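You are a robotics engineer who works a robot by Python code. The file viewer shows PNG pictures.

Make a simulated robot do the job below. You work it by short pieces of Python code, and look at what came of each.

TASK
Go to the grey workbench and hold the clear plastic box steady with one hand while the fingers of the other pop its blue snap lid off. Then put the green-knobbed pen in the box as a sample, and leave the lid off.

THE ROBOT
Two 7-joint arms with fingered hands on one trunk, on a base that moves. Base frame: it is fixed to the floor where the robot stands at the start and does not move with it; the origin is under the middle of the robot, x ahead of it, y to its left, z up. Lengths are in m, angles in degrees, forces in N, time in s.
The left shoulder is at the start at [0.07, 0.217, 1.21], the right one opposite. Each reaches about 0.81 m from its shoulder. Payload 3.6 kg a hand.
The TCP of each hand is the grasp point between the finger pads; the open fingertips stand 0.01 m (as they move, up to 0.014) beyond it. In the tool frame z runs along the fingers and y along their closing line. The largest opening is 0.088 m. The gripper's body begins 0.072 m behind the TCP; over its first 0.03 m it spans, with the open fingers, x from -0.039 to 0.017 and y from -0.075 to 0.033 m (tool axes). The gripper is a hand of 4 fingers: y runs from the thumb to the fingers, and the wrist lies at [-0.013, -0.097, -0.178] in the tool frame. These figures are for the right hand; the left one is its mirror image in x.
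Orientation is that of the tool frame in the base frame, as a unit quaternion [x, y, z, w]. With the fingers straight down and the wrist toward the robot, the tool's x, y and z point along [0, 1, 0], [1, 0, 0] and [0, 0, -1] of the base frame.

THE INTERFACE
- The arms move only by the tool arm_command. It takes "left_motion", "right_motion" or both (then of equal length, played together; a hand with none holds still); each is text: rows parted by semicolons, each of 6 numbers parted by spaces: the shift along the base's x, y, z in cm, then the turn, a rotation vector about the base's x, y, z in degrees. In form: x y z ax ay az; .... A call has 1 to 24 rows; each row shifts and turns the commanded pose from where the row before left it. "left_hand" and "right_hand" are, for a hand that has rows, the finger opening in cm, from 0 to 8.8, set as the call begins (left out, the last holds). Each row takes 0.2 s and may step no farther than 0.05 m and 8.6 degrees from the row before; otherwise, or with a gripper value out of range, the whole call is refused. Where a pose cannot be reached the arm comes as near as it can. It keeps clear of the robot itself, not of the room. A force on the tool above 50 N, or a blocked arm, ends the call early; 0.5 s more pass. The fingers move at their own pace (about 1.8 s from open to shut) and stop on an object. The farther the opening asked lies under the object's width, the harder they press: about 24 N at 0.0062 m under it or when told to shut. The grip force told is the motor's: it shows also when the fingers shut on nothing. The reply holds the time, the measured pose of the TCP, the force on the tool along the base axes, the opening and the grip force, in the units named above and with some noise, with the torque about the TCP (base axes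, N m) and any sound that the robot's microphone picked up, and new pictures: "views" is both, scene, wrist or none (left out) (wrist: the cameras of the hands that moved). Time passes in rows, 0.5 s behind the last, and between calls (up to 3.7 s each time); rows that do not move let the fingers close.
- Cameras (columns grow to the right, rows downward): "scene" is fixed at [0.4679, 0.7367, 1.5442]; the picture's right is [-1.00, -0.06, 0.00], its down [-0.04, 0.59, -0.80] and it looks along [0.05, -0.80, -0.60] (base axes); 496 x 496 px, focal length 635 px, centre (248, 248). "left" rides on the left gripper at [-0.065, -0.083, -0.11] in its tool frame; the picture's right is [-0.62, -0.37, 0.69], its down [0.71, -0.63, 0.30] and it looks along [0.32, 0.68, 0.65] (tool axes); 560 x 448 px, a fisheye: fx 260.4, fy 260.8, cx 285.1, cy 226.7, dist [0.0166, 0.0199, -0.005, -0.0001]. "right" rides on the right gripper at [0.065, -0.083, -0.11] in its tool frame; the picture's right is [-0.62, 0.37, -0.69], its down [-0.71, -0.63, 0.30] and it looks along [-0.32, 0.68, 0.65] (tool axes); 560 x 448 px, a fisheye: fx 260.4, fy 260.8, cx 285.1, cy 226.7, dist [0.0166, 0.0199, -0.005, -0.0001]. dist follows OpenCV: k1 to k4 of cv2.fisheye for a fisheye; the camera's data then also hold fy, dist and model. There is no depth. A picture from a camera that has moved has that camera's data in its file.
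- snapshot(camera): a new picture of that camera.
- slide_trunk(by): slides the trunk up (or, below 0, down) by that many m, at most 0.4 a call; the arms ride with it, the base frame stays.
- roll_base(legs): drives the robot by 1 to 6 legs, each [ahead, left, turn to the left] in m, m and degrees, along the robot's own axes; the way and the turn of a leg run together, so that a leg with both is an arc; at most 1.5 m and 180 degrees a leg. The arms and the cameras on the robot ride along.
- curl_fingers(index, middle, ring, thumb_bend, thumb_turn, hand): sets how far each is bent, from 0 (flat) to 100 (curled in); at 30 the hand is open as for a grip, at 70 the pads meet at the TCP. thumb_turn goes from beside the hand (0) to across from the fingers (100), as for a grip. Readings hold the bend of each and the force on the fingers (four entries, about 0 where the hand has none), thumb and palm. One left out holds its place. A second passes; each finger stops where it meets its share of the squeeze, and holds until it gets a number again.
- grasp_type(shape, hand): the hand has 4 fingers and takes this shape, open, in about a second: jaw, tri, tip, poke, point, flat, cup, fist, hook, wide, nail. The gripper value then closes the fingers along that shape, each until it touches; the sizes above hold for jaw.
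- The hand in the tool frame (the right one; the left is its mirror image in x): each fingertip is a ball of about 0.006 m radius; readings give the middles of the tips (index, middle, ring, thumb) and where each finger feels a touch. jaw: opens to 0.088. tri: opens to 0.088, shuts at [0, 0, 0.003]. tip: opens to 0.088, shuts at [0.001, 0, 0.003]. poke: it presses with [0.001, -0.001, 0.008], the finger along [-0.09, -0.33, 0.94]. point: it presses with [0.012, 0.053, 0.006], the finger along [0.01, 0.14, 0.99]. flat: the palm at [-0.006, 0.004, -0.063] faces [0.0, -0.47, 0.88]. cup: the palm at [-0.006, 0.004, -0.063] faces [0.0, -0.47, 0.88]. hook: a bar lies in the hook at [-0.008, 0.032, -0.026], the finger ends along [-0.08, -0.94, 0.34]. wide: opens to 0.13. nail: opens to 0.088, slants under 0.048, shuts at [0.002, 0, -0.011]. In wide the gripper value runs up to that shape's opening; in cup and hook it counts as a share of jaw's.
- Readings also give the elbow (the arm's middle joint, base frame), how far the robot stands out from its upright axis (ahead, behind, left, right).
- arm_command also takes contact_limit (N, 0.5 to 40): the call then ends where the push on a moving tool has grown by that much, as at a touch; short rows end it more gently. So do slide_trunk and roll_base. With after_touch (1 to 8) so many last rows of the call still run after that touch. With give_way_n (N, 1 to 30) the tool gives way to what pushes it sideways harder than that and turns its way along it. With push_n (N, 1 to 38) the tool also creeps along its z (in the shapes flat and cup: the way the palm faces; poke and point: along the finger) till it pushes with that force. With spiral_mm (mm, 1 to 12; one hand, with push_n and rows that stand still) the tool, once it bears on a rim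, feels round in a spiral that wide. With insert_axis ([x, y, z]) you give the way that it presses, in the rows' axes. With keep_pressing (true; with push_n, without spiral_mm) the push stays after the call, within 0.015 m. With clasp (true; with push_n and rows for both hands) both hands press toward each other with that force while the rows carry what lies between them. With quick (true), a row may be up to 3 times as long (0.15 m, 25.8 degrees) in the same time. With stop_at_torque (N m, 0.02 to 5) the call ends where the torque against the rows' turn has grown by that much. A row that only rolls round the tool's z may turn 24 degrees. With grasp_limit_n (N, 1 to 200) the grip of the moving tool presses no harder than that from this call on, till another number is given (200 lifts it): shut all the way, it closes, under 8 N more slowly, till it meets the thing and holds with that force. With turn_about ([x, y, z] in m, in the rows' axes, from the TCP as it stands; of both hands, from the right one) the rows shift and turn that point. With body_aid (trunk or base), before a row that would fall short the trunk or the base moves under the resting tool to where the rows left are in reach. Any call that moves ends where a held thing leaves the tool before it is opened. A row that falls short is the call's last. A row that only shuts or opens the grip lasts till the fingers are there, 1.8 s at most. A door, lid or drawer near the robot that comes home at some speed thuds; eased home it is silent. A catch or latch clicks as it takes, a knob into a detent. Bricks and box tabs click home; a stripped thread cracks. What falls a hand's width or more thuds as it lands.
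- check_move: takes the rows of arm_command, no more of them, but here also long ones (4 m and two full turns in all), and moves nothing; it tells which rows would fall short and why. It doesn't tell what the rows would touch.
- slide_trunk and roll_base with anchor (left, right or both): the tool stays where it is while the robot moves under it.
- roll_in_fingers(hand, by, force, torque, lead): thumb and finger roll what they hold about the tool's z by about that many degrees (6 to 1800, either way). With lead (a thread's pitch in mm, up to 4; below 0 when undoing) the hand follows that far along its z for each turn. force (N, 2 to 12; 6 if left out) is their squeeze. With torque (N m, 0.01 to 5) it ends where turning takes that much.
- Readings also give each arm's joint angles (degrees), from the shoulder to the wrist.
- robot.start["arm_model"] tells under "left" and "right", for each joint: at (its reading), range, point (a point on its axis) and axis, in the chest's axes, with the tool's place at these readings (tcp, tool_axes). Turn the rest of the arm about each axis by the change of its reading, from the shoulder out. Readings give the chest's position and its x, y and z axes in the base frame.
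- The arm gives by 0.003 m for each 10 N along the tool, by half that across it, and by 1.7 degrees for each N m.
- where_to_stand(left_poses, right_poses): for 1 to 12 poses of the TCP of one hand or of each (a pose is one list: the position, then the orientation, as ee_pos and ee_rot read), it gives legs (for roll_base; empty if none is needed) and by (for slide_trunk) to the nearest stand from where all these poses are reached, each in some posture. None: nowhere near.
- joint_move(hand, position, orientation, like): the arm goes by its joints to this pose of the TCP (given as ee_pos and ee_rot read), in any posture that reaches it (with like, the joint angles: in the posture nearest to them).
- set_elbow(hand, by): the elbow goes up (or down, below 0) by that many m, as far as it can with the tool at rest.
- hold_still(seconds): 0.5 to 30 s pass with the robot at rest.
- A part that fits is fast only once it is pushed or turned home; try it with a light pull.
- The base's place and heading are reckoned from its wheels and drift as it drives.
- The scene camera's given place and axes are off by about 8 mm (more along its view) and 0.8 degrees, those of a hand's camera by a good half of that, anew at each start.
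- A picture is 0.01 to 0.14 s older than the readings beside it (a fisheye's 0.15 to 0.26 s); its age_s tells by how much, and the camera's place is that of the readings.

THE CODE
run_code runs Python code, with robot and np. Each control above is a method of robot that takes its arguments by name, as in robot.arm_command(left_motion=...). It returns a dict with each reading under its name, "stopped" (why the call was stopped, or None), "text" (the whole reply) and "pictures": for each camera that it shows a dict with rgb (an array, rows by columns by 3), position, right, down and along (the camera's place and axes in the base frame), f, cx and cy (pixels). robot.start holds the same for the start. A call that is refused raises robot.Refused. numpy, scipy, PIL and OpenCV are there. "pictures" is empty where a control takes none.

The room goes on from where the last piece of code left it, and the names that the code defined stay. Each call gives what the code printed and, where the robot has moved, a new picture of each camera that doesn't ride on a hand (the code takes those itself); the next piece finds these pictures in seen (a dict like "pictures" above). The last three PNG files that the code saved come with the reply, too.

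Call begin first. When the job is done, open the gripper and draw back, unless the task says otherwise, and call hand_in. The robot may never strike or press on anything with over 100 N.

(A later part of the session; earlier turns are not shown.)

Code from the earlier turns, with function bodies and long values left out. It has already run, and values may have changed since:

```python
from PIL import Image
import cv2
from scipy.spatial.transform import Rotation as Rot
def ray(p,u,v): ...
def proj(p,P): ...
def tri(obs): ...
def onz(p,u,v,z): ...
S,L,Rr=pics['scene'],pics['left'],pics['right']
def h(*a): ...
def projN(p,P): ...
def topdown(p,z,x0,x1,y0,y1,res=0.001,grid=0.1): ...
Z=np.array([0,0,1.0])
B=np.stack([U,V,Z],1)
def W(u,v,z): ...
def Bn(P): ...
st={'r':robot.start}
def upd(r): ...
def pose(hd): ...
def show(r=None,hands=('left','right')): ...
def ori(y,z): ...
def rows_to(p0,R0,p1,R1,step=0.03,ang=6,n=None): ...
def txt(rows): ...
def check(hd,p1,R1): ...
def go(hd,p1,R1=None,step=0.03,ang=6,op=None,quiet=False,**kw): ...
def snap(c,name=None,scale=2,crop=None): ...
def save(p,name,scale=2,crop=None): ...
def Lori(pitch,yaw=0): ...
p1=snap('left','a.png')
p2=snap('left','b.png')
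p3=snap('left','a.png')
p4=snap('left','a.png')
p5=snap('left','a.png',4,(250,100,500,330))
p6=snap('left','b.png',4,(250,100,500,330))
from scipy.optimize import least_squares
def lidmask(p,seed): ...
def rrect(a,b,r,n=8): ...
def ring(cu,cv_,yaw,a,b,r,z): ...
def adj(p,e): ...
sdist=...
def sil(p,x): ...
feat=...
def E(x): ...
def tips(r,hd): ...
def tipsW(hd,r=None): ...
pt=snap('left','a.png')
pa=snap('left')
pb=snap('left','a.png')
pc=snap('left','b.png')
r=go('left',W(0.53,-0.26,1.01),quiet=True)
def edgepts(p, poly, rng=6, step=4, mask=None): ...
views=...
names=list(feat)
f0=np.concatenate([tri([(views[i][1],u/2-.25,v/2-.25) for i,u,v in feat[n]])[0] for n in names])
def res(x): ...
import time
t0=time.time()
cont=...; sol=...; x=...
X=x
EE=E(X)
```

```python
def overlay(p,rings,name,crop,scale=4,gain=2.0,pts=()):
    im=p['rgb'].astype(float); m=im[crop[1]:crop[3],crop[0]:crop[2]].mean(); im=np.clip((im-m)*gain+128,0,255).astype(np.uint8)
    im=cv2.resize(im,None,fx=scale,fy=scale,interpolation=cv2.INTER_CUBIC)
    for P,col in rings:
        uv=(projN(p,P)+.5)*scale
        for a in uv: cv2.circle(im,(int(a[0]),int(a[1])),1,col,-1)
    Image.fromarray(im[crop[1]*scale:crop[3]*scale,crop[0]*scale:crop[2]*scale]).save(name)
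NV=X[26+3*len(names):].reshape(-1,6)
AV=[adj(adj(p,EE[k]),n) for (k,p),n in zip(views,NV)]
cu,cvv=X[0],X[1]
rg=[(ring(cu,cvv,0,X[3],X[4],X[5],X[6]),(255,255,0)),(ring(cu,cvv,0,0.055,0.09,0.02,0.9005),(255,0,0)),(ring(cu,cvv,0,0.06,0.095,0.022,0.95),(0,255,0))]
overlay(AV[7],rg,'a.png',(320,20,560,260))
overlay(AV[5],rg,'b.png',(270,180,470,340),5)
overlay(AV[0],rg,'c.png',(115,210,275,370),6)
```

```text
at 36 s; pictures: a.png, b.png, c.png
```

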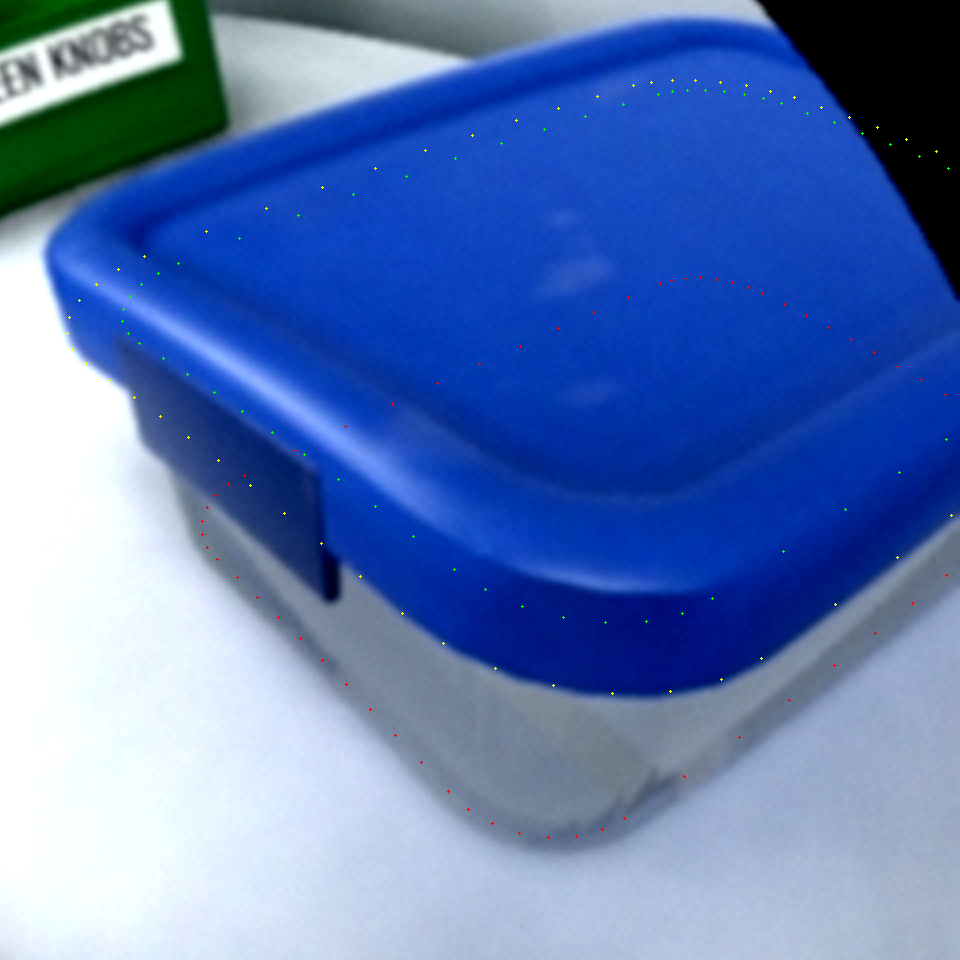

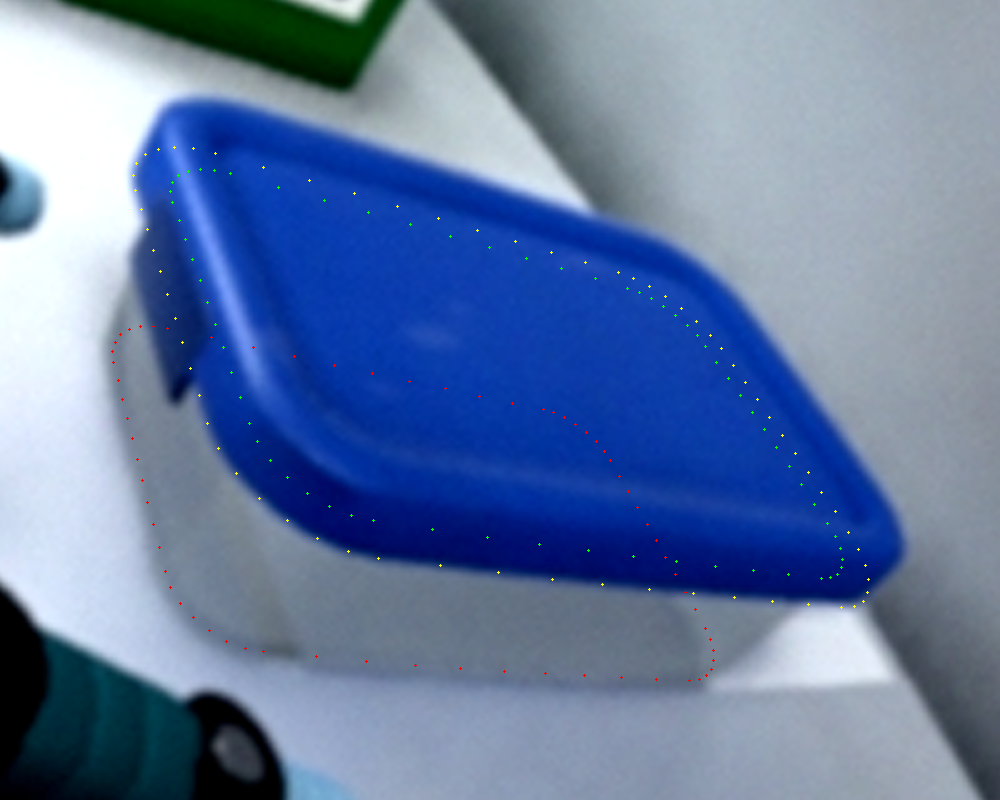

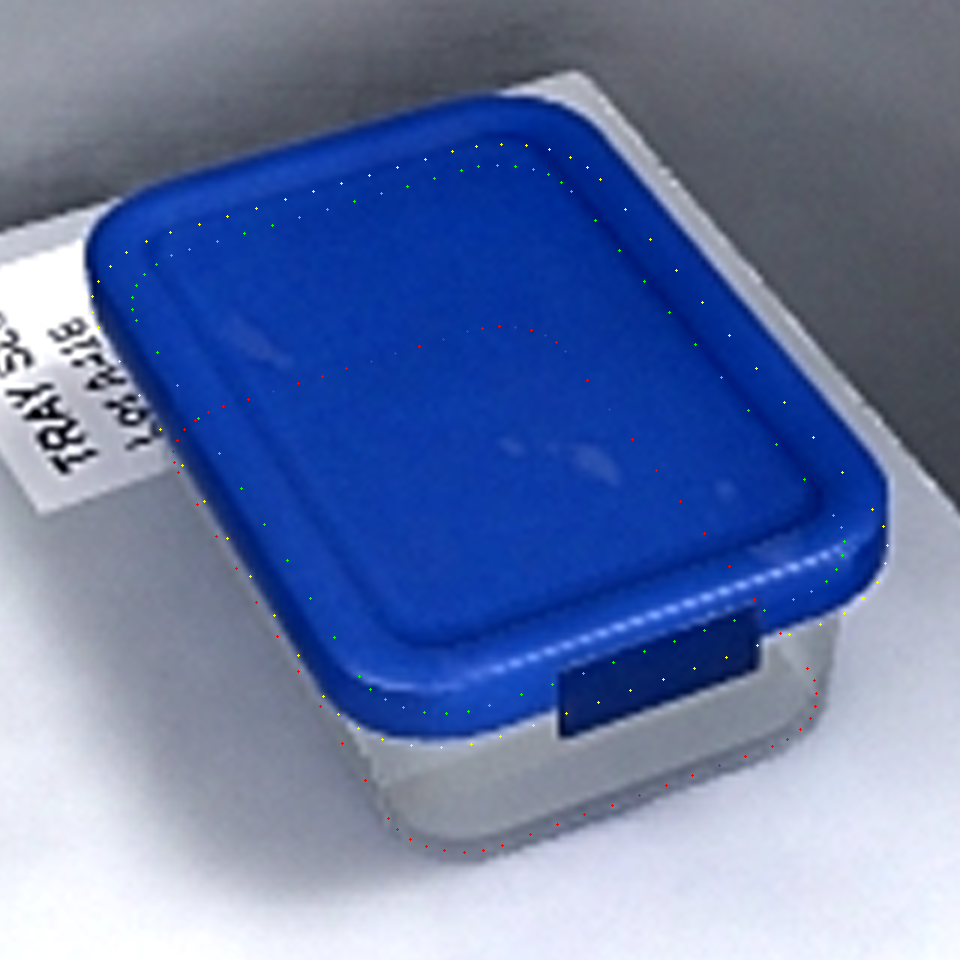

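```python
AM=robot.start['arm_model']
def fk(hd,q,chest=None):
    m=AM[hd]; r=st['r']
    C=np.array(r['chest axes']).T; c=np.array(r['chest position']) if chest is None else np.array(chest)
    Rm=np.eye(3); t=np.zeros(3); pts=[]
    for i in range(7):
        p=np.array(m['point'][i]); a=np.array(m['axis'][i]); pts.append(Rm@p+t)
        Ri=Rot.from_rotvec(a/np.linalg.norm(a)*np.radians(q[i]-m['at'][i])).as_matrix()
        t=t+Rm@(p-Ri@p); Rm=Rm@Ri
    P=Rm@np.array(m['tcp'])+t; A=Rm@np.array(m['tool_axes']).T
    return C@P+c,Rot.from_matrix(C@A),np.array([C@p+c for p in pts])
for hd in('left','right'):
    P,R_,pts=fk(hd,st['r'][hd+'_joint angles']); p0,R0=pose(hd); print(hd,P-p0,(R_*R0.inv()).magnitude(),pts[3]-st['r'][hd+'_elbow'])
def ik(hd,P,R_,q0,elb=None,w=0.02,chest=None):
    rg=np.array(AM[hd]['range'])
    def f(q):
        p,r,pts=fk(hd,q,chest); o=[(p-P)*10,(r*R_.inv()).as_rotvec()*2,(q-q0)*1e-5]
        if elb is not None: o.append([(Bn(pts[3])[elb[0]]-elb[1])*0.5])
        return np.concatenate(o)
    s=least_squares(f,np.clip(q0,rg[:,0]+.1,rg[:,1]-.1),bounds=(rg[:,0],rg[:,1]),x_scale=30)
    p,r,pts=fk(hd,s.x,chest); return s.x,np.linalg.norm(p-P),np.degrees((r*R_.inv()).magnitude()),pts
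def RA(pitch,yaw=0):  # right hand, fingers on top, thumb below
    a=np.radians(pitch);b=np.radians(yaw); f=np.array([np.cos(b),np.sin(b),0])
    return ori(f*np.sin(a)+Z*np.cos(a),f*np.cos(a)-Z*np.sin(a))
def RB(pitch,yaw=0):  # palm up
    a=np.radians(pitch);b=np.radians(yaw); f=np.array([np.cos(b),np.sin(b),0])
    return ori(-(f*np.sin(a)+Z*np.cos(a)),f*np.cos(a)-Z*np.sin(a))
rng=np.random.default_rng(0)
def multi(hd,P,R_,elb,n=10):
    rg=np.array(AM[hd]['range']); seen_=[]
    for i in range(n):
        q0=np.array(st['r'][hd+'_joint angles']) if i==0 else rng.uniform(rg[:,0],rg[:,1])*0.8
        q,e,a,pts=ik(hd,P,R_,q0,elb)
        if e<0.002 and a<1 and not any(np.abs(q-s).max()<5 for s in seen_):
            seen_.append(q); print('   ',q.round(0),'elbow',Bn(pts[3]).round(3),'wrist',Bn(pts[5]).round(3))
for nm,R_ in (('A30',RA(30)),('A30y15',RA(30,15)),('B0',RB(0)),('B10',RB(10))):
    print(nm); multi('right',W(0.465,-0.28,0.958),R_,(1,-0.36))
print('left'); multi('left',W(0.529,-0.225,0.93),Lori(14),(2,1.12))
q=adj(L,EE['L'])
def topdownB(p,z,u0,u1,v0,v1,res=0.0007,grid=0.05):
    us=np.arange(u1,u0,-res); vs=np.arange(v1,v0,-res)
    Uu,Vv=np.meshgrid(us,vs,indexing='ij')
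    uv=projN(p,np.stack([Uu,Vv,np.full_like(Uu,z)],-1)@B.T).astype(np.float32)
    im=np.ascontiguousarray(cv2.remap(p['rgb'],uv[...,0],uv[...,1],cv2.INTER_CUBIC)); ov=im.copy()
    for x in np.arange(np.ceil(u0/grid)*grid,u1,grid):
        r=int(round((u1-x)/res)); cv2.line(ov,(0,r),(im.shape[1],r),(255,255,0),1); cv2.putText(im,f'{x:.2f}',(2,r-2),0,0.45,(255,0,0),1)
    for y in np.arange(np.ceil(v0/grid)*grid,v1,grid):
        c=int(round((v1-y)/res)); cv2.line(ov,(c,0),(c,im.shape[0]),(255,255,0),1); cv2.putText(im,f'{y:.2f}',(c+2,12),0,0.45,(255,0,0),1)
    return cv2.addWeighted(im,0.65,ov,0.35,0)
Image.fromarray(topdownB(AV[1],0.91,0.33,0.95,-0.56,0.45,0.0008)).save('a.png')
```

```text
left [0.0001 0.001  0.0011] 0.00108484500804982 [ 0.0028  0.0004 -0.0008]
right [0.0006 0.0002 0.0004] 0.002340403965595165 [ 0.0013  0.0014 -0.0001]
A30
    [ 12.  30. -44. 107. -75. -15. 103.] elbow [-0.054 -0.36   0.968] wrist [ 0.263 -0.293  0.963]
    [ 12.  30. -44. 107. 105.  15. -77.] elbow [-0.054 -0.36   0.968] wrist [ 0.263 -0.293  0.963]
A30y15
    [ 12.  29. -36. 101. -40.  10.  71.] elbow [-0.051 -0.36   0.968] wrist [ 0.273 -0.345  0.963]
    [  12.   29.  -36.  101.  140.  -10. -109.] elbow [-0.051 -0.36   0.968] wrist [ 0.273 -0.345  0.963]
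    [  25.   40.  -55.  101. -129.  -12.  172.] elbow [-0.04  -0.416  1.011] wrist [ 0.273 -0.344  0.963]
B0
    [  2.  -1. -24. 114.   7. -64. 172.] elbow [-0.011 -0.227  0.934] wrist [ 0.287 -0.268  1.055]
    [  25.   29.  -49.  114. -164.   58.   29.] elbow [-0.008 -0.385  0.989] wrist [ 0.287 -0.268  1.055]
    [  20.   25.  -43.  114.   14.  -59. -158.] elbow [-0.012 -0.36   0.972] wrist [ 0.287 -0.267  1.055]
B10
    [  8.  -5. -23. 113.   4. -79. 172.] elbow [ 0.019 -0.224  0.941] wrist [ 0.307 -0.268  1.084]
    [  25.   21.  -43.  113. -160.   73.   20.] elbow [ 0.015 -0.36   0.978] wrist [ 0.307 -0.267  1.084]
left
    [ 27.  49. -60. 106. -37. -29. 172.] elbow [0.364 0.258 1.037] wrist [ 0.432 -0.049  0.961]
    [  64.   52. -104.  106.  139.   42.   20.] elbow [0.424 0.233 1.12 ] wrist [ 0.432 -0.049  0.961]
    [  64.   52. -104.  106.  -41.  -42. -160.] elbow [0.424 0.233 1.12 ] wrist [ 0.432 -0.049  0.961]
    [ -5. -23.   9. 106.  41. -39.  17.] elbow [0.126 0.057 0.952] wrist [ 0.432 -0.049  0.961]
at 36 s; pictures: a.png
```

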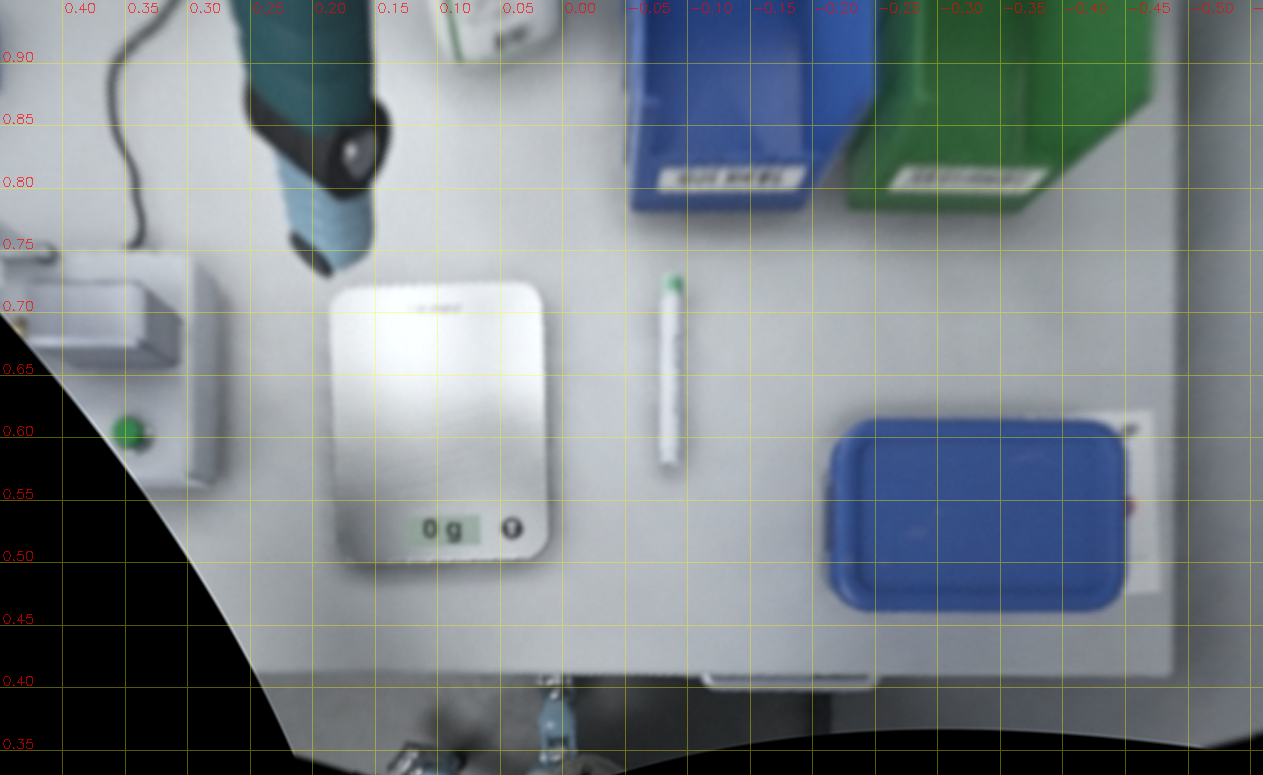

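```python
r=go('left',W(0.529,-0.14,1.02),Lori(25))
r=upd(robot.grasp_type(shape='wide',hand='left'))
from scipy.spatial.transform import Slerp
p0,R0=pose('right'); pT=W(0.40,-0.27,1.12); RT=RA(30,0)
sl=Slerp([0,1],Rot.concatenate([R0,RT]))
check('right',pT,RT)
for s in (0.08,0.16,0.3):
    r=go('right',p0+(pT-p0)*min(1,s*1.5),sl(s),step=0.015,ang=3)
    if Bn(r['right_elbow'])[1]<-0.468 or r['stopped']: break
```

```text
t 37.8 stopped: None
  left uvz [ 0.5277 -0.139   1.0223] y [ 1.    0.   -0.01] z [ 0.   -0.91 -0.42] F [ 0.8  0.2 -0.1] T [ 0.03  0.03 -0.05] open 0.0 grip 0.1
      elbow [0.358 0.341 1.131] q [25.2, 74.1, -46.7, 129.8, 2.8, -33.9, 145.0] ff [0.1, 0.0, 0.0, 0.0, 0.0, 0.0] bend [71.0, 93.0, 95.0, 100.0, 100.0]
every row is in reach
right fingertips at the last pose, as now bent (base frame): [[0.502, -0.004, 1.161], [0.51, -0.015, 1.162], [0.515, -0.029, 1.163], [0.461, -0.035, 1.076]]
t 39.7 stopped: None
  right uvz [ 0.3713 -0.3822  1.2499] y [ 0.87 -0.49  0.08] z [ 0.08 -0.02 -1.  ] F [-0.2  0.6 -1. ] T [0.01 0.02 0.02] open 0.0877 grip 0.0
      elbow [ 0.063 -0.476  1.204] q [83.2, 37.8, -44.3, 108.3, 58.7, -107.8, 48.9] ff [0.0, 0.0, 0.1, 0.1, 0.1, 0.1] bend [30.0, 30.0, 30.0, 30.0, 97.0]
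at 40 s; pictures: scene
```

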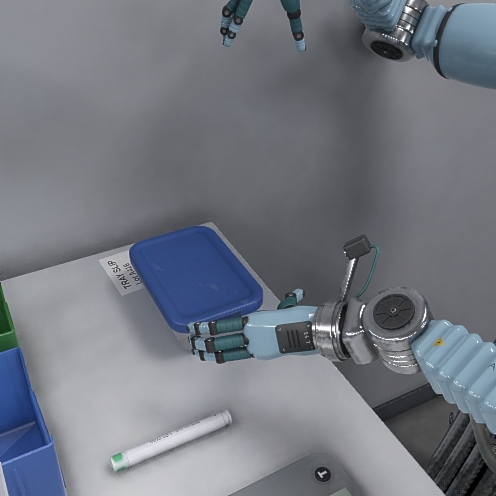

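```python
q=np.array(st['r']['right_joint angles']); P,R_,pts=fk('right',q); print(np.array([Bn(p) for p in pts]))
for z in (1.2,1.18,1.15,1.12,1.09,1.06):
    q2,e,a,pts=ik('right',P,R_,q,(2,z)); print(z,q2.round(0),Bn(pts[3]).round(3),round(e,4))
print(st['r']['stands out'])
# wall foot from scene & right camera
print(Bn(onz(AV[0],750/2,842/2,0)),Bn(onz(AV[0],965/2,740/2,0)),Bn(onz(AV[0],750/2,815/2,0.08)),Bn(onz(AV[0],965/2,718/2,0.08)))
save(S,'a.png',6,(350,330,496,470))
pr=snap('right','b.png')
```

```text
[[-0.0171 -0.1636  1.2104]
 [-0.0526 -0.2216  1.2104]
 [-0.0236 -0.2991  1.2026]
 [ 0.0652 -0.4742  1.2037]
 [ 0.141  -0.4478  1.2749]
 [ 0.2676 -0.341   1.4189]
 [ 0.2998 -0.3582  1.3778]]
1.2 [  82.   37.  -43.  108.   58. -109.   48.] [ 0.068 -0.473  1.2  ] 0.0
1.18 [  77.   32.  -37.  108.   52. -113.   45.] [ 0.085 -0.462  1.18 ] 0.0
1.15 [  75.   30.  -34.  108.   49. -115.   43.] [ 0.093 -0.456  1.171] 0.0001
1.12 [  75.   30.  -34.  108.   49. -115.   43.] [ 0.093 -0.456  1.171] 0.0001
1.09 [  75.   30.  -34.  108.   49. -115.   43.] [ 0.093 -0.456  1.171] 0.0002
1.06 [  75.   30.  -34.  108.   49. -115.   43.] [ 0.093 -0.456  1.17 ] 0.0003
[0.587, 0.321, 0.551, 0.448]
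[-0.1103 -0.5262  0.    ] [-0.5426 -0.5302 -0.    ] [-0.0922 -0.5184  0.08  ] [-0.5064 -0.5177  0.08  ]
at 40 s; pictures: a.png, b.png
```

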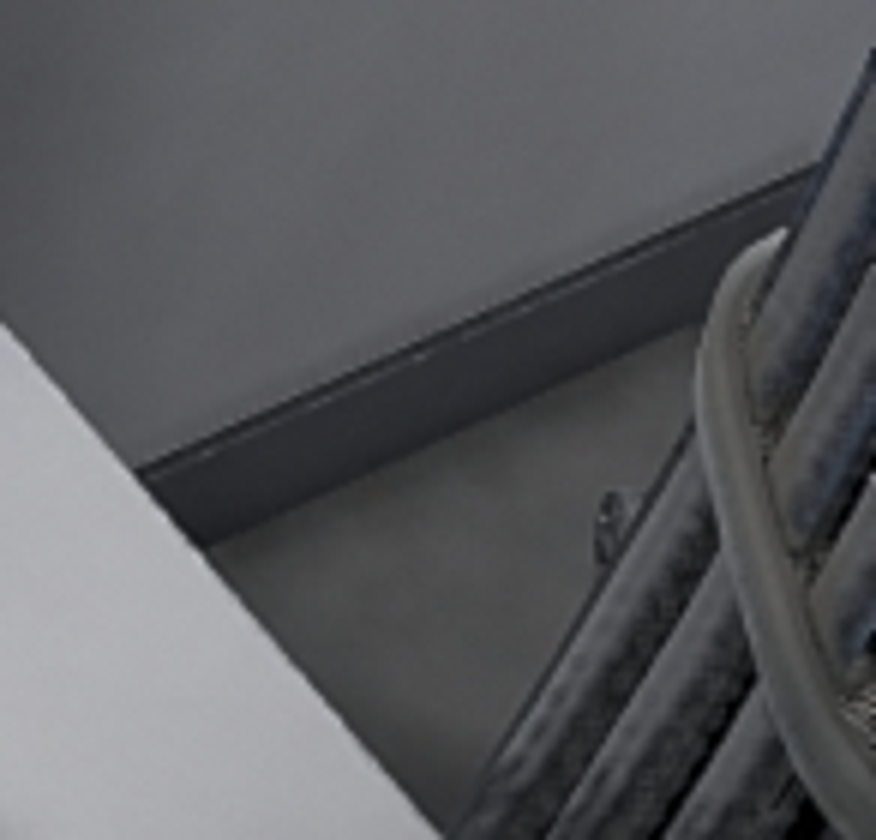

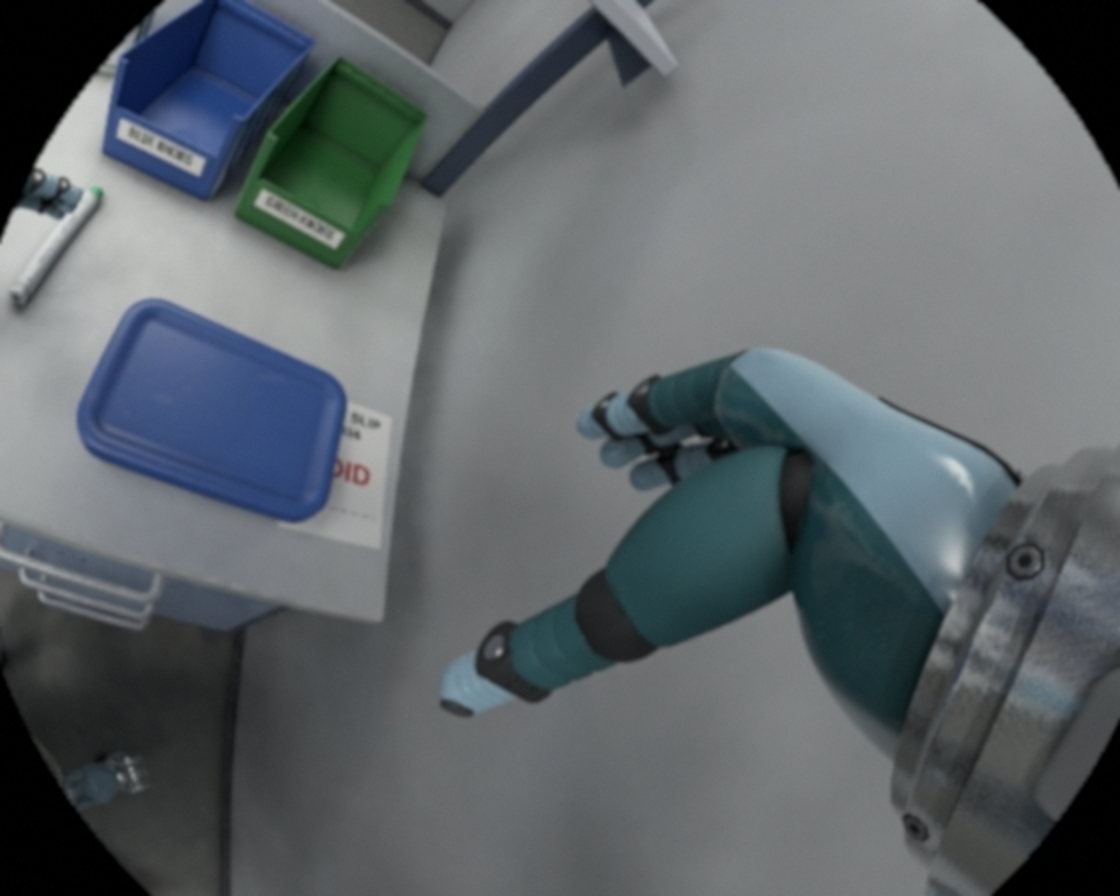

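```python
r=upd(robot.set_elbow(hand='right',by=-0.035)); show(r,('right',))
r=go('left',W(0.50,-0.08,1.15),Lori(45,10))
Rl=ori([0.55,0.83,0],[0,0,-1])
print(ik('left',W(0.45,0.05,1.2),Rl,np.array(r['left_joint angles'])))
Rl2=ori([0.8,0.6,0],[0.2,-0.25,-1])
check('left',W(0.47,0.08,1.17),Rl2)
```

```text
t 40.7 stopped: None
  right uvz [ 0.3706 -0.3824  1.2503] y [ 0.87 -0.49  0.08] z [ 0.08 -0.02 -1.  ] F [-0.8 -0.5  0.2] T [-0.02 -0.01  0.05] open 0.0877 grip 0.0
      elbow [ 0.093 -0.456  1.173] q [76.2, 29.9, -34.2, 107.9, 49.4, -115.0, 43.3] ff [0.1, 0.0, 0.0, 0.0, 0.0, 0.0] bend [30.0, 30.0, 30.0, 30.0, 97.0]
t 42.2 stopped: None
  left uvz [ 0.5016 -0.081   1.1481] y [0.98 0.17 0.  ] z [ 0.12 -0.69 -0.71] F [ 0.1 -0.6  0.7] T [ 0.   -0.01 -0.05] open 0.1295 grip 0.0
      elbow [0.368 0.349 1.185] q [50.0, 81.0, -35.6, 143.9, 51.0, -74.2, 119.2] ff [0.0, 0.0, 0.0, 0.1, 0.1, 0.1] bend [13.0, 15.0, 12.0, 0.0, 100.0]
(array([  1.7308, 142.4162,  24.8106, 126.9297, 117.6068, -99.527 ,
       130.0169]), np.float64(3.932279167696566e-08), np.float64(1.1336136905669531e-05), array([[0.07  , 0.1495, 1.2072],
       [0.07  , 0.2176, 1.2072],
       [0.068 , 0.2684, 1.273 ],
       [0.0896, 0.3771, 1.4349],
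       [0.1805, 0.3201, 1.4326],
       [0.3416, 0.1813, 1.3779],
       [0.3427, 0.2144, 1.3339]]))
left hand would fall short: row 1, 2, 3, 4, 5 (row 1: joint 4 at its end (1 is at the shoulder); short by 0.035 m and 8.0 degrees; the last pose is in reach with the trunk moved by -0.05 m; with body_aid the robot looks for a place from which the rows are in reach)
left fingertips at the last pose, as now bent (base frame): [[0.383, 0.379, 1.184], [0.372, 0.385, 1.179], [0.358, 0.39, 1.178], [0.327, 0.25, 1.183]]
at 42 s; pictures: scene
```

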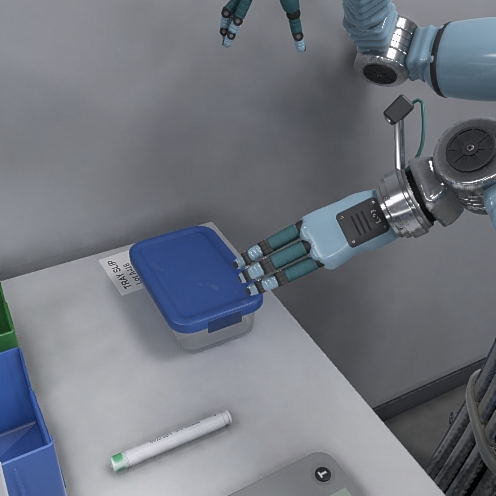

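```python
Rl2=ori([0.95,0.3,0],[0.1,-0.3,-1])
r=check('left',W(0.60,-0.02,1.17),Rl2)
if 'every row is in reach' in r['text']:
    r=go('left',W(0.60,-0.02,1.17),Rl2)
    pl=snap('left','a.png')
```

```text
every row is in reach
left fingertips at the last pose, as now bent (base frame): [[0.566, 0.349, 1.184], [0.557, 0.358, 1.179], [0.547, 0.368, 1.177], [0.47, 0.246, 1.183]]
t 43.8 stopped: None
  left uvz [ 0.5982 -0.0183  1.1705] y [0.95 0.3  0.01] z [ 0.1  -0.29 -0.95] F [-0.7 -0.3 -0.4] T [ 0.02 -0.   -0.01] open 0.1295 grip 0.0
      elbow [0.409 0.291 1.177] q [65.4, 65.8, -40.0, 118.3, 53.6, -103.0, 88.9] ff [0.0, 0.0, 0.0, 0.0, 0.0, 0.0] bend [13.0, 15.0, 12.0, 0.0, 100.0]
at 44 s; pictures: scene, a.png
```

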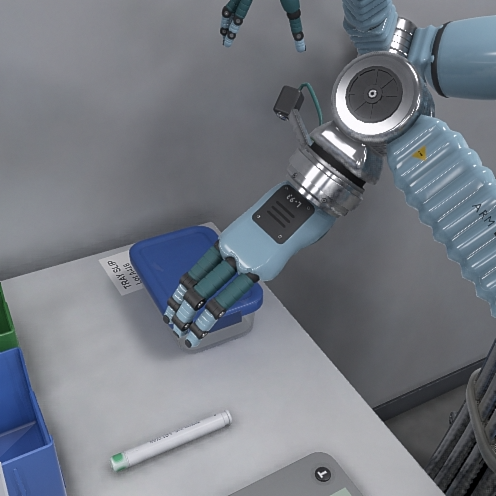

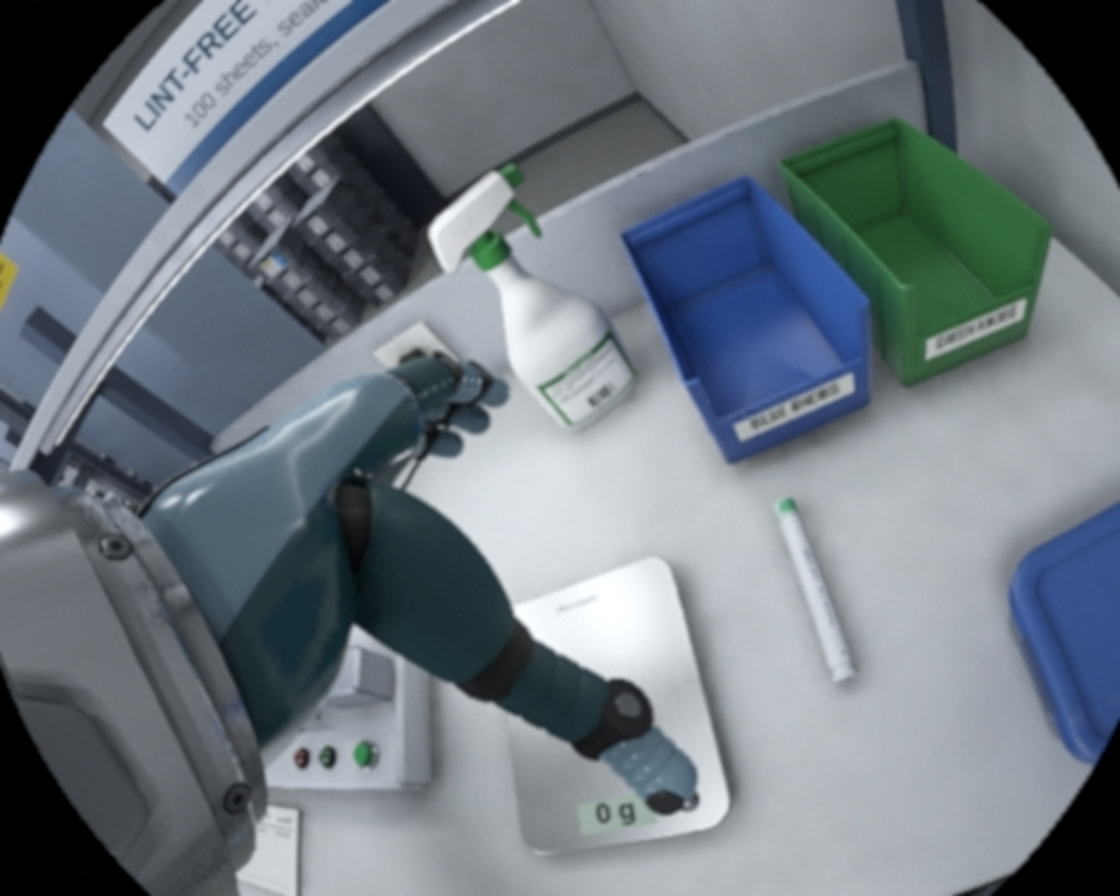

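```python
d=W(-0.005,0.10,0)
r=upd(robot.roll_base(legs=[[float(d[0]),float(d[1]),0]])); show(r); print(r['robot x, y, heading'],r['chest position'],r['chest axes'])
```

```text
t 46.1 stopped: None
  left uvz [0.5925 0.0813 1.1717] y [0.95 0.3  0.01] z [ 0.1  -0.29 -0.95] F [ 1.  -0.8  0.3] T [ 0.01 -0.01  0.01] open 0.1295 grip 0.1
      elbow [0.405 0.388 1.177] q [65.3, 65.9, -39.9, 118.4, 53.6, -102.9, 89.0] ff [0.0, 0.1, 0.0, 0.1, 0.1, 0.0] bend [13.0, 15.0, 12.0, 0.0, 100.0]
  right uvz [ 0.3661 -0.2823  1.2503] y [ 0.87 -0.49  0.08] z [ 0.08 -0.02 -1.  ] F [ 0.2 -0.1  0.1] T [0.02 0.02 0.04] open 0.0877 grip 0.0
      elbow [ 0.087 -0.357  1.169] q [74.5, 29.4, -33.0, 108.7, 48.2, -115.2, 43.0] ff [0.1, 0.1, 0.0, 0.0, 0.0, 0.0] bend [30.0, 30.0, 30.0, 30.0, 97.0]
[-0.0571, 0.0776, -0.1] [-0.0567, 0.0809, 1.2117] [[1.0, 0.0014, 0.0], [-0.0014, 1.0, 0.0001], [0.0, -0.0001, 1.0]]
at 46 s; pictures: scene
```

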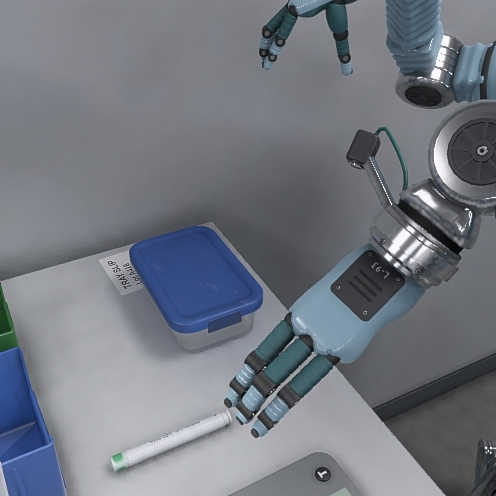

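```python
r=go('left',W(0.529,-0.10,1.06),Lori(30))
p0,R0=pose('right'); pT=W(0.38,-0.27,1.08); RT=RA(30,0)
sl=Slerp([0,1],Rot.concatenate([R0,RT]))
check('right',pT,RT)
for s in (0.15,0.3,0.45,0.6,0.8,1):
    r=go('right',p0+(pT-p0)*s,sl(s),step=0.02,ang=4)
    if Bn(r['right_elbow'])[1]<-0.42 or r['stopped']: break
```

```text
t 48.2 stopped: None
  left uvz [ 0.5245 -0.0994  1.059 ] y [ 1.   -0.01  0.  ] z [-0.   -0.87 -0.5 ] F [0.3 0.3 0.3] T [ 0.    0.   -0.01] open 0.1295 grip 0.0
      elbow [0.381 0.376 1.087] q [34.8, 57.3, -44.6, 125.4, 19.6, -49.5, 121.0] ff [0.1, 0.0, 0.0, 0.1, 0.1, 0.0] bend [13.0, 15.0, 12.0, 0.0, 100.0]
every row is in reach
right fingertips at the last pose, as now bent (base frame): [[0.484, -0.015, 1.121], [0.493, -0.026, 1.121], [0.498, -0.039, 1.123], [0.444, -0.045, 1.036]]
t 49.2 stopped: None
  right uvz [ 0.3678 -0.2817  1.2249] y [ 0.88 -0.42  0.22] z [ 0.22 -0.05 -0.97] F [ 0.2 -0.2 -0.7] T [ 0.01 -0.01  0.02] open 0.0877 grip 0.1
      elbow [ 0.049 -0.372  1.142] q [66.6, 37.0, -33.0, 118.6, 47.5, -102.9, 44.3] ff [0.0, 0.0, 0.1, 0.0, 0.0, 0.1] bend [30.0, 30.0, 30.0, 30.0, 97.0]
t 50.4 stopped: None
  right uvz [ 0.3705 -0.2775  1.1983] y [ 0.87 -0.34  0.36] z [ 0.36 -0.07 -0.93] F [ 1.2  0.4 -0.3] T [-0.02  0.02  0.02] open 0.0877 grip 0.1
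      elbow [ 0.013 -0.374  1.114] q [56.1, 42.5, -30.8, 127.0, 43.0, -90.6, 43.5] ff [0.0, 0.0, 0.0, 0.0, 0.0, 0.0] bend [30.0, 30.0, 30.0, 30.0, 97.0]
t 51.4 stopped: None
  right uvz [ 0.3726 -0.2757  1.1734] y [ 0.82 -0.28  0.49] z [ 0.5  -0.07 -0.87] F [ 0.1  0.3 -0.9] T [-0.01 -0.01 -0.01] open 0.0877 grip 0.2
      elbow [-0.032 -0.37   1.091] q [43.2, 48.5, -27.3, 133.2, 37.1, -74.8, 43.7] ff [0.0, 0.0, 0.0, 0.0, 0.0, 0.1] bend [30.0, 30.0, 30.0, 30.0, 97.0]
t 52.3 stopped: None
  right uvz [ 0.3744 -0.2744  1.1479] y [ 0.77 -0.19  0.61] z [ 0.61 -0.06 -0.79] F [-0.3  0.1  0.2] T [ 0.02 -0.01  0.01] open 0.0877 grip 0.0
      elbow [-0.075 -0.367  1.076] q [30.0, 53.3, -24.1, 136.1, 30.0, -57.5, 43.4] ff [0.0, 0.0, 0.0, 0.0, 0.1, 0.0] bend [30.0, 30.0, 30.0, 30.0, 97.0]
t 53.7 stopped: None
  right uvz [ 0.3775 -0.2753  1.1137] y [ 0.65 -0.09  0.76] z [ 0.76 -0.04 -0.65] F [-0.5  1.3 -0.7] T [-0.01 -0.    0.01] open 0.0877 grip 0.0
      elbow [-0.119 -0.346  1.06 ] q [13.5, 55.2, -20.7, 135.5, 14.7, -34.4, 46.4] ff [0.1, 0.0, 0.0, 0.0, 0.2, 0.1] bend [30.0, 30.0, 30.0, 30.0, 97.0]
t 54.9 stopped: None
  right uvz [ 0.3785 -0.2675  1.082 ] y [0.5  0.   0.87] z [ 0.87 -0.01 -0.5 ] F [-0.5  0.5 -0.5] T [ 0.02 -0.01  0.  ] open 0.0877 grip 0.1
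      elbow [-0.141 -0.306  1.017] q [-0.3, 47.1, -16.6, 129.9, 0.4, -12.3, 44.1] ff [0.0, 0.1, 0.0, 0.1, 0.1, 0.1] bend [30.0, 30.0, 30.0, 30.0, 97.0]
at 55 s; pictures: scene
```

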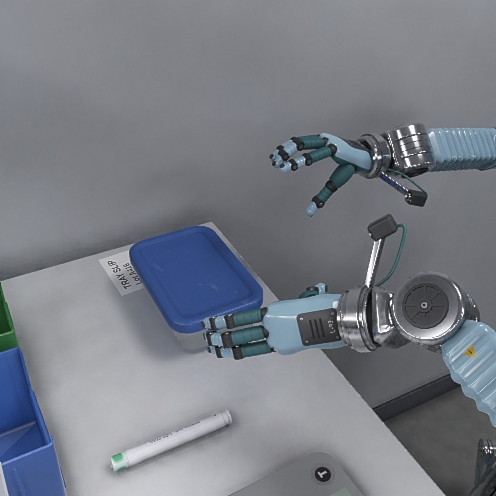

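```python
check('right',W(0.37,-0.27,0.99),RA(15))
r=go('right',W(0.37,-0.27,0.99),RA(15),step=0.015,ang=3)
r=go('right',W(0.39,-0.28,0.97),RA(15),step=0.015,ang=3,op=3.5)
r=upd(robot.hold_still(seconds=1)); tips(r,'right'); print(tipsW('right'))
pr1=snap('right','a.png'); pl1=snap('left','b.png')
```

```text
every row is in reach
right fingertips at the last pose, as now bent (base frame): [[0.467, -0.025, 1.037], [0.475, -0.037, 1.037], [0.48, -0.05, 1.038], [0.447, -0.043, 0.941]]
t 56.7 stopped: None
  right uvz [ 0.3697 -0.2716  0.9893] y [ 0.26 -0.    0.96] z [ 0.96  0.   -0.26] F [-0.9 -0.  -0.7] T [-0.01 -0.02 -0.02] open 0.0877 grip 0.1
      elbow [-0.142 -0.206  0.958] q [-12.8, 25.0, -12.1, 111.1, -9.0, 23.0, 32.7] ff [0.0, 0.0, 0.1, 0.0, 0.0, 0.0] bend [30.0, 30.0, 30.0, 30.0, 97.0]
t 57.6 stopped: None
  right uvz [ 0.3903 -0.2792  0.9714] y [0.25 0.   0.97] z [ 0.97  0.   -0.25] F [-0.3  0.8 -0.4] T [-0.01  0.01  0.02] open 0.0448 grip 0.0
      elbow [-0.116 -0.206  0.954] q [-7.6, 22.7, -14.2, 103.2, -9.5, 26.2, 31.8] ff [0.0, 0.0, 0.1, 0.0, 0.1, 0.0] bend [51.0, 51.0, 50.0, 48.0, 100.0]
right jaw bend [54.0, 54.0, 54.0, 55.0, 100.0] open 0.034 tips [[0.0053, 0.0222, 0.0032], [-0.0092, 0.023, 0.0032], [-0.023, 0.0245, -0.0004], [-0.0004, -0.0233, 0.0028]]
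[[ 0.3992 -0.274   0.9918]
 [ 0.3995 -0.2885  0.9926]
 [ 0.3964 -0.3023  0.995 ]
 [ 0.3873 -0.2797  0.948 ]]
at 59 s; pictures: scene, a.png, b.png
```

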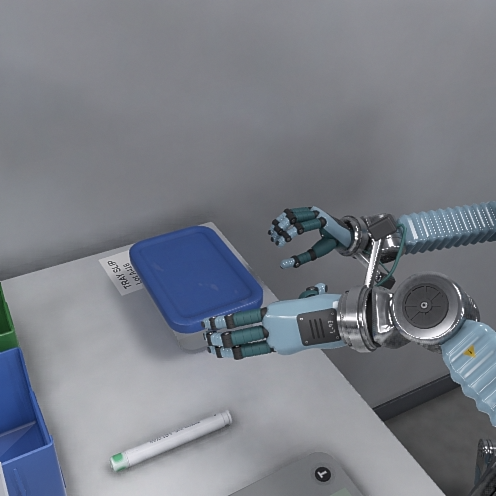

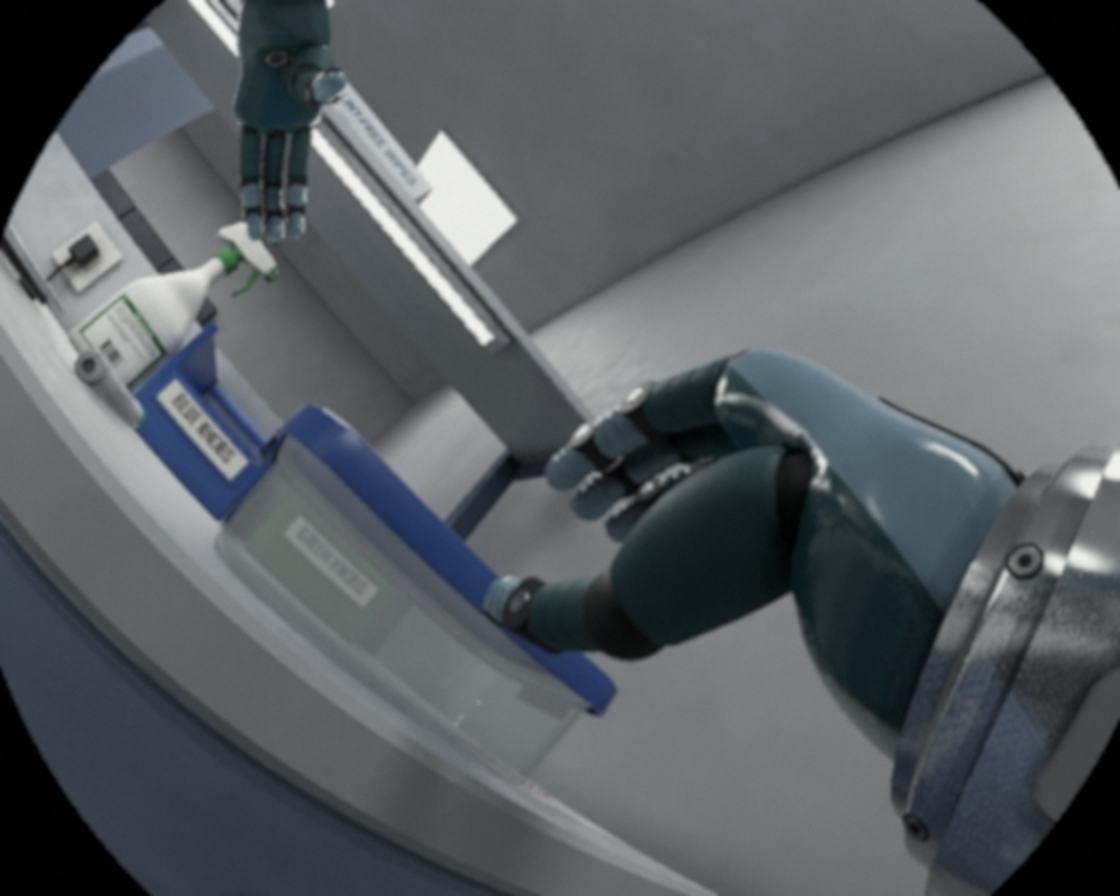

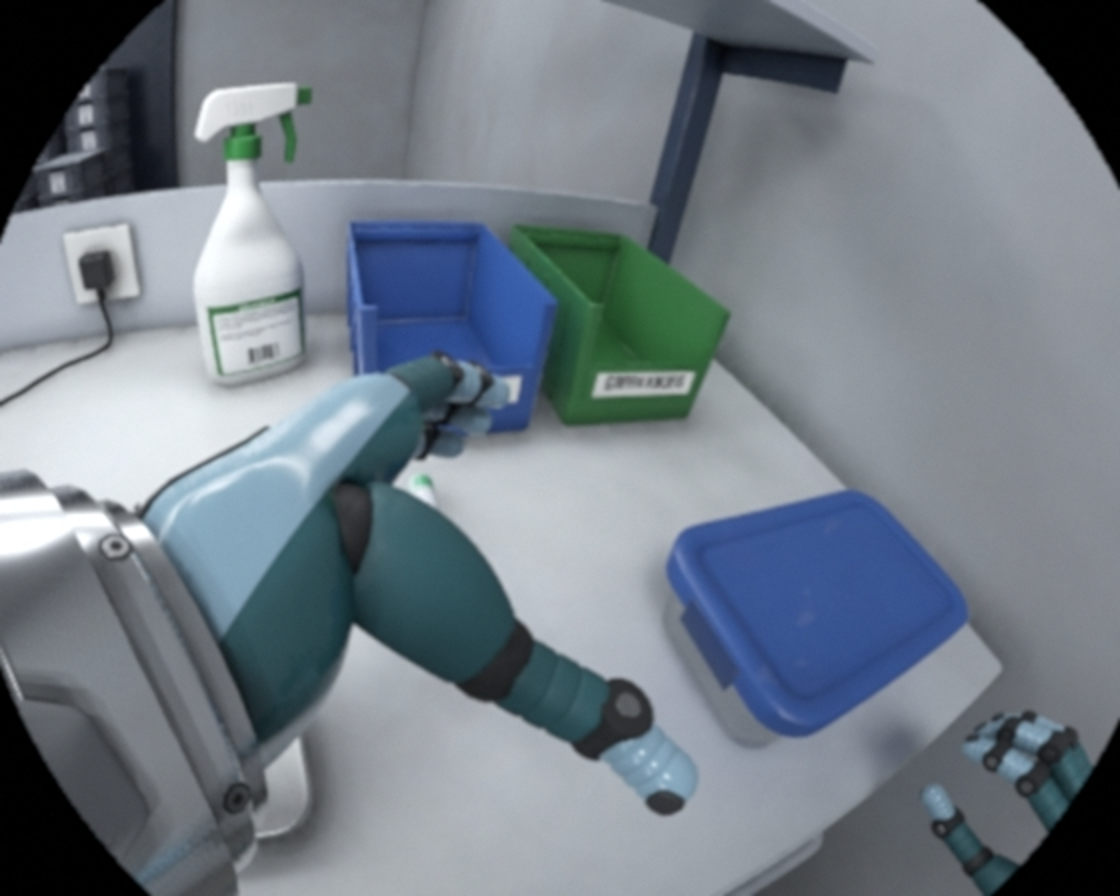

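```python
def rectify(p,look,up=Z,f=900,size=(1000,600)):
    a=np.array(look)-p['position']; a/=np.linalg.norm(a); rt=np.cross(a,up); rt/=np.linalg.norm(rt); dn=np.cross(a,rt)
    xs,ys=np.meshgrid(np.arange(size[0])-size[0]/2,np.arange(size[1])-size[1]/2)
    P=p['position']+a+xs[...,None]/f*rt+ys[...,None]/f*dn
    uv=projN(p,P).astype(np.float32)
    return dict(rgb=cv2.remap(p['rgb'],uv[...,0],uv[...,1],cv2.INTER_CUBIC),position=p['position'],right=rt,down=dn,along=a,f=f,cx=size[0]/2,cy=size[1]/2)
def draw(q,rings,name,gain=1.5,pts=()):
    im=q['rgb'].astype(float); im=np.ascontiguousarray(np.clip((im-im.mean())*gain+120,0,255).astype(np.uint8))
    for P,col in rings:
        for a in projN(q,P): cv2.circle(im,(int(round(a[0])),int(round(a[1]))),1,col,-1)
    for P,rad in pts:
        a=proj(q,P); cv2.circle(im,(int(a[0]),int(a[1])),max(1,int(q['f']*rad/np.linalg.norm(P-q['position']))),(255,0,255),1)
    if name: Image.fromarray(im).save(name)
    return im
LID=X[:8].copy()
def fitlid(ps,x0,free=(0,1,2),rngs=(7,4)):
    x=x0.copy(); free=list(free)
    for rg in rngs:
        cs=[edgepts(p,sil(p,x),rng=rg,step=5) for p in ps]
        def f(y):
            z=x.copy(); z[free]=y
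            return np.concatenate([sdist(sil(p,z),c) for p,c in zip(ps,cs) if len(c)])
        s=least_squares(f,x[free],loss='soft_l1',x_scale=0.003); x[free]=s.x
    print('fit',x[:3],[len(c) for c in cs],np.sqrt(np.mean(s.fun**2)).round(2)); return x
x1=fitlid([adj(pl1,EE['L'])],LID)
fitlid([adj(pr,EE['R'])],LID)
def boxrings(x): return [(ring(x[0],x[1],x[2],x[3],x[4],x[5],x[6]),(255,255,0)),(ring(x[0],x[1],x[2],0.057,0.092,0.021,0.9005),(255,0,0)),(ring(x[0],x[1],x[2],0.0625,0.0975,0.023,0.95),(0,255,0))]
q=rectify(adj(pr1,EE['R']),W(0.48,-0.27,0.94),f=800,size=(1200,600))
draw(q,boxrings(x1),'a.png',pts=[(B@t,0.006) for t in tipsW('right')]); draw(q,[],'b.png')
```

```text
fit [ 0.5295 -0.3022  0.0008] [74] 0.31
fit [ 0.5318 -0.3003 -0.0024] [76] 0.28
at 59 s; pictures: a.png, b.png
```

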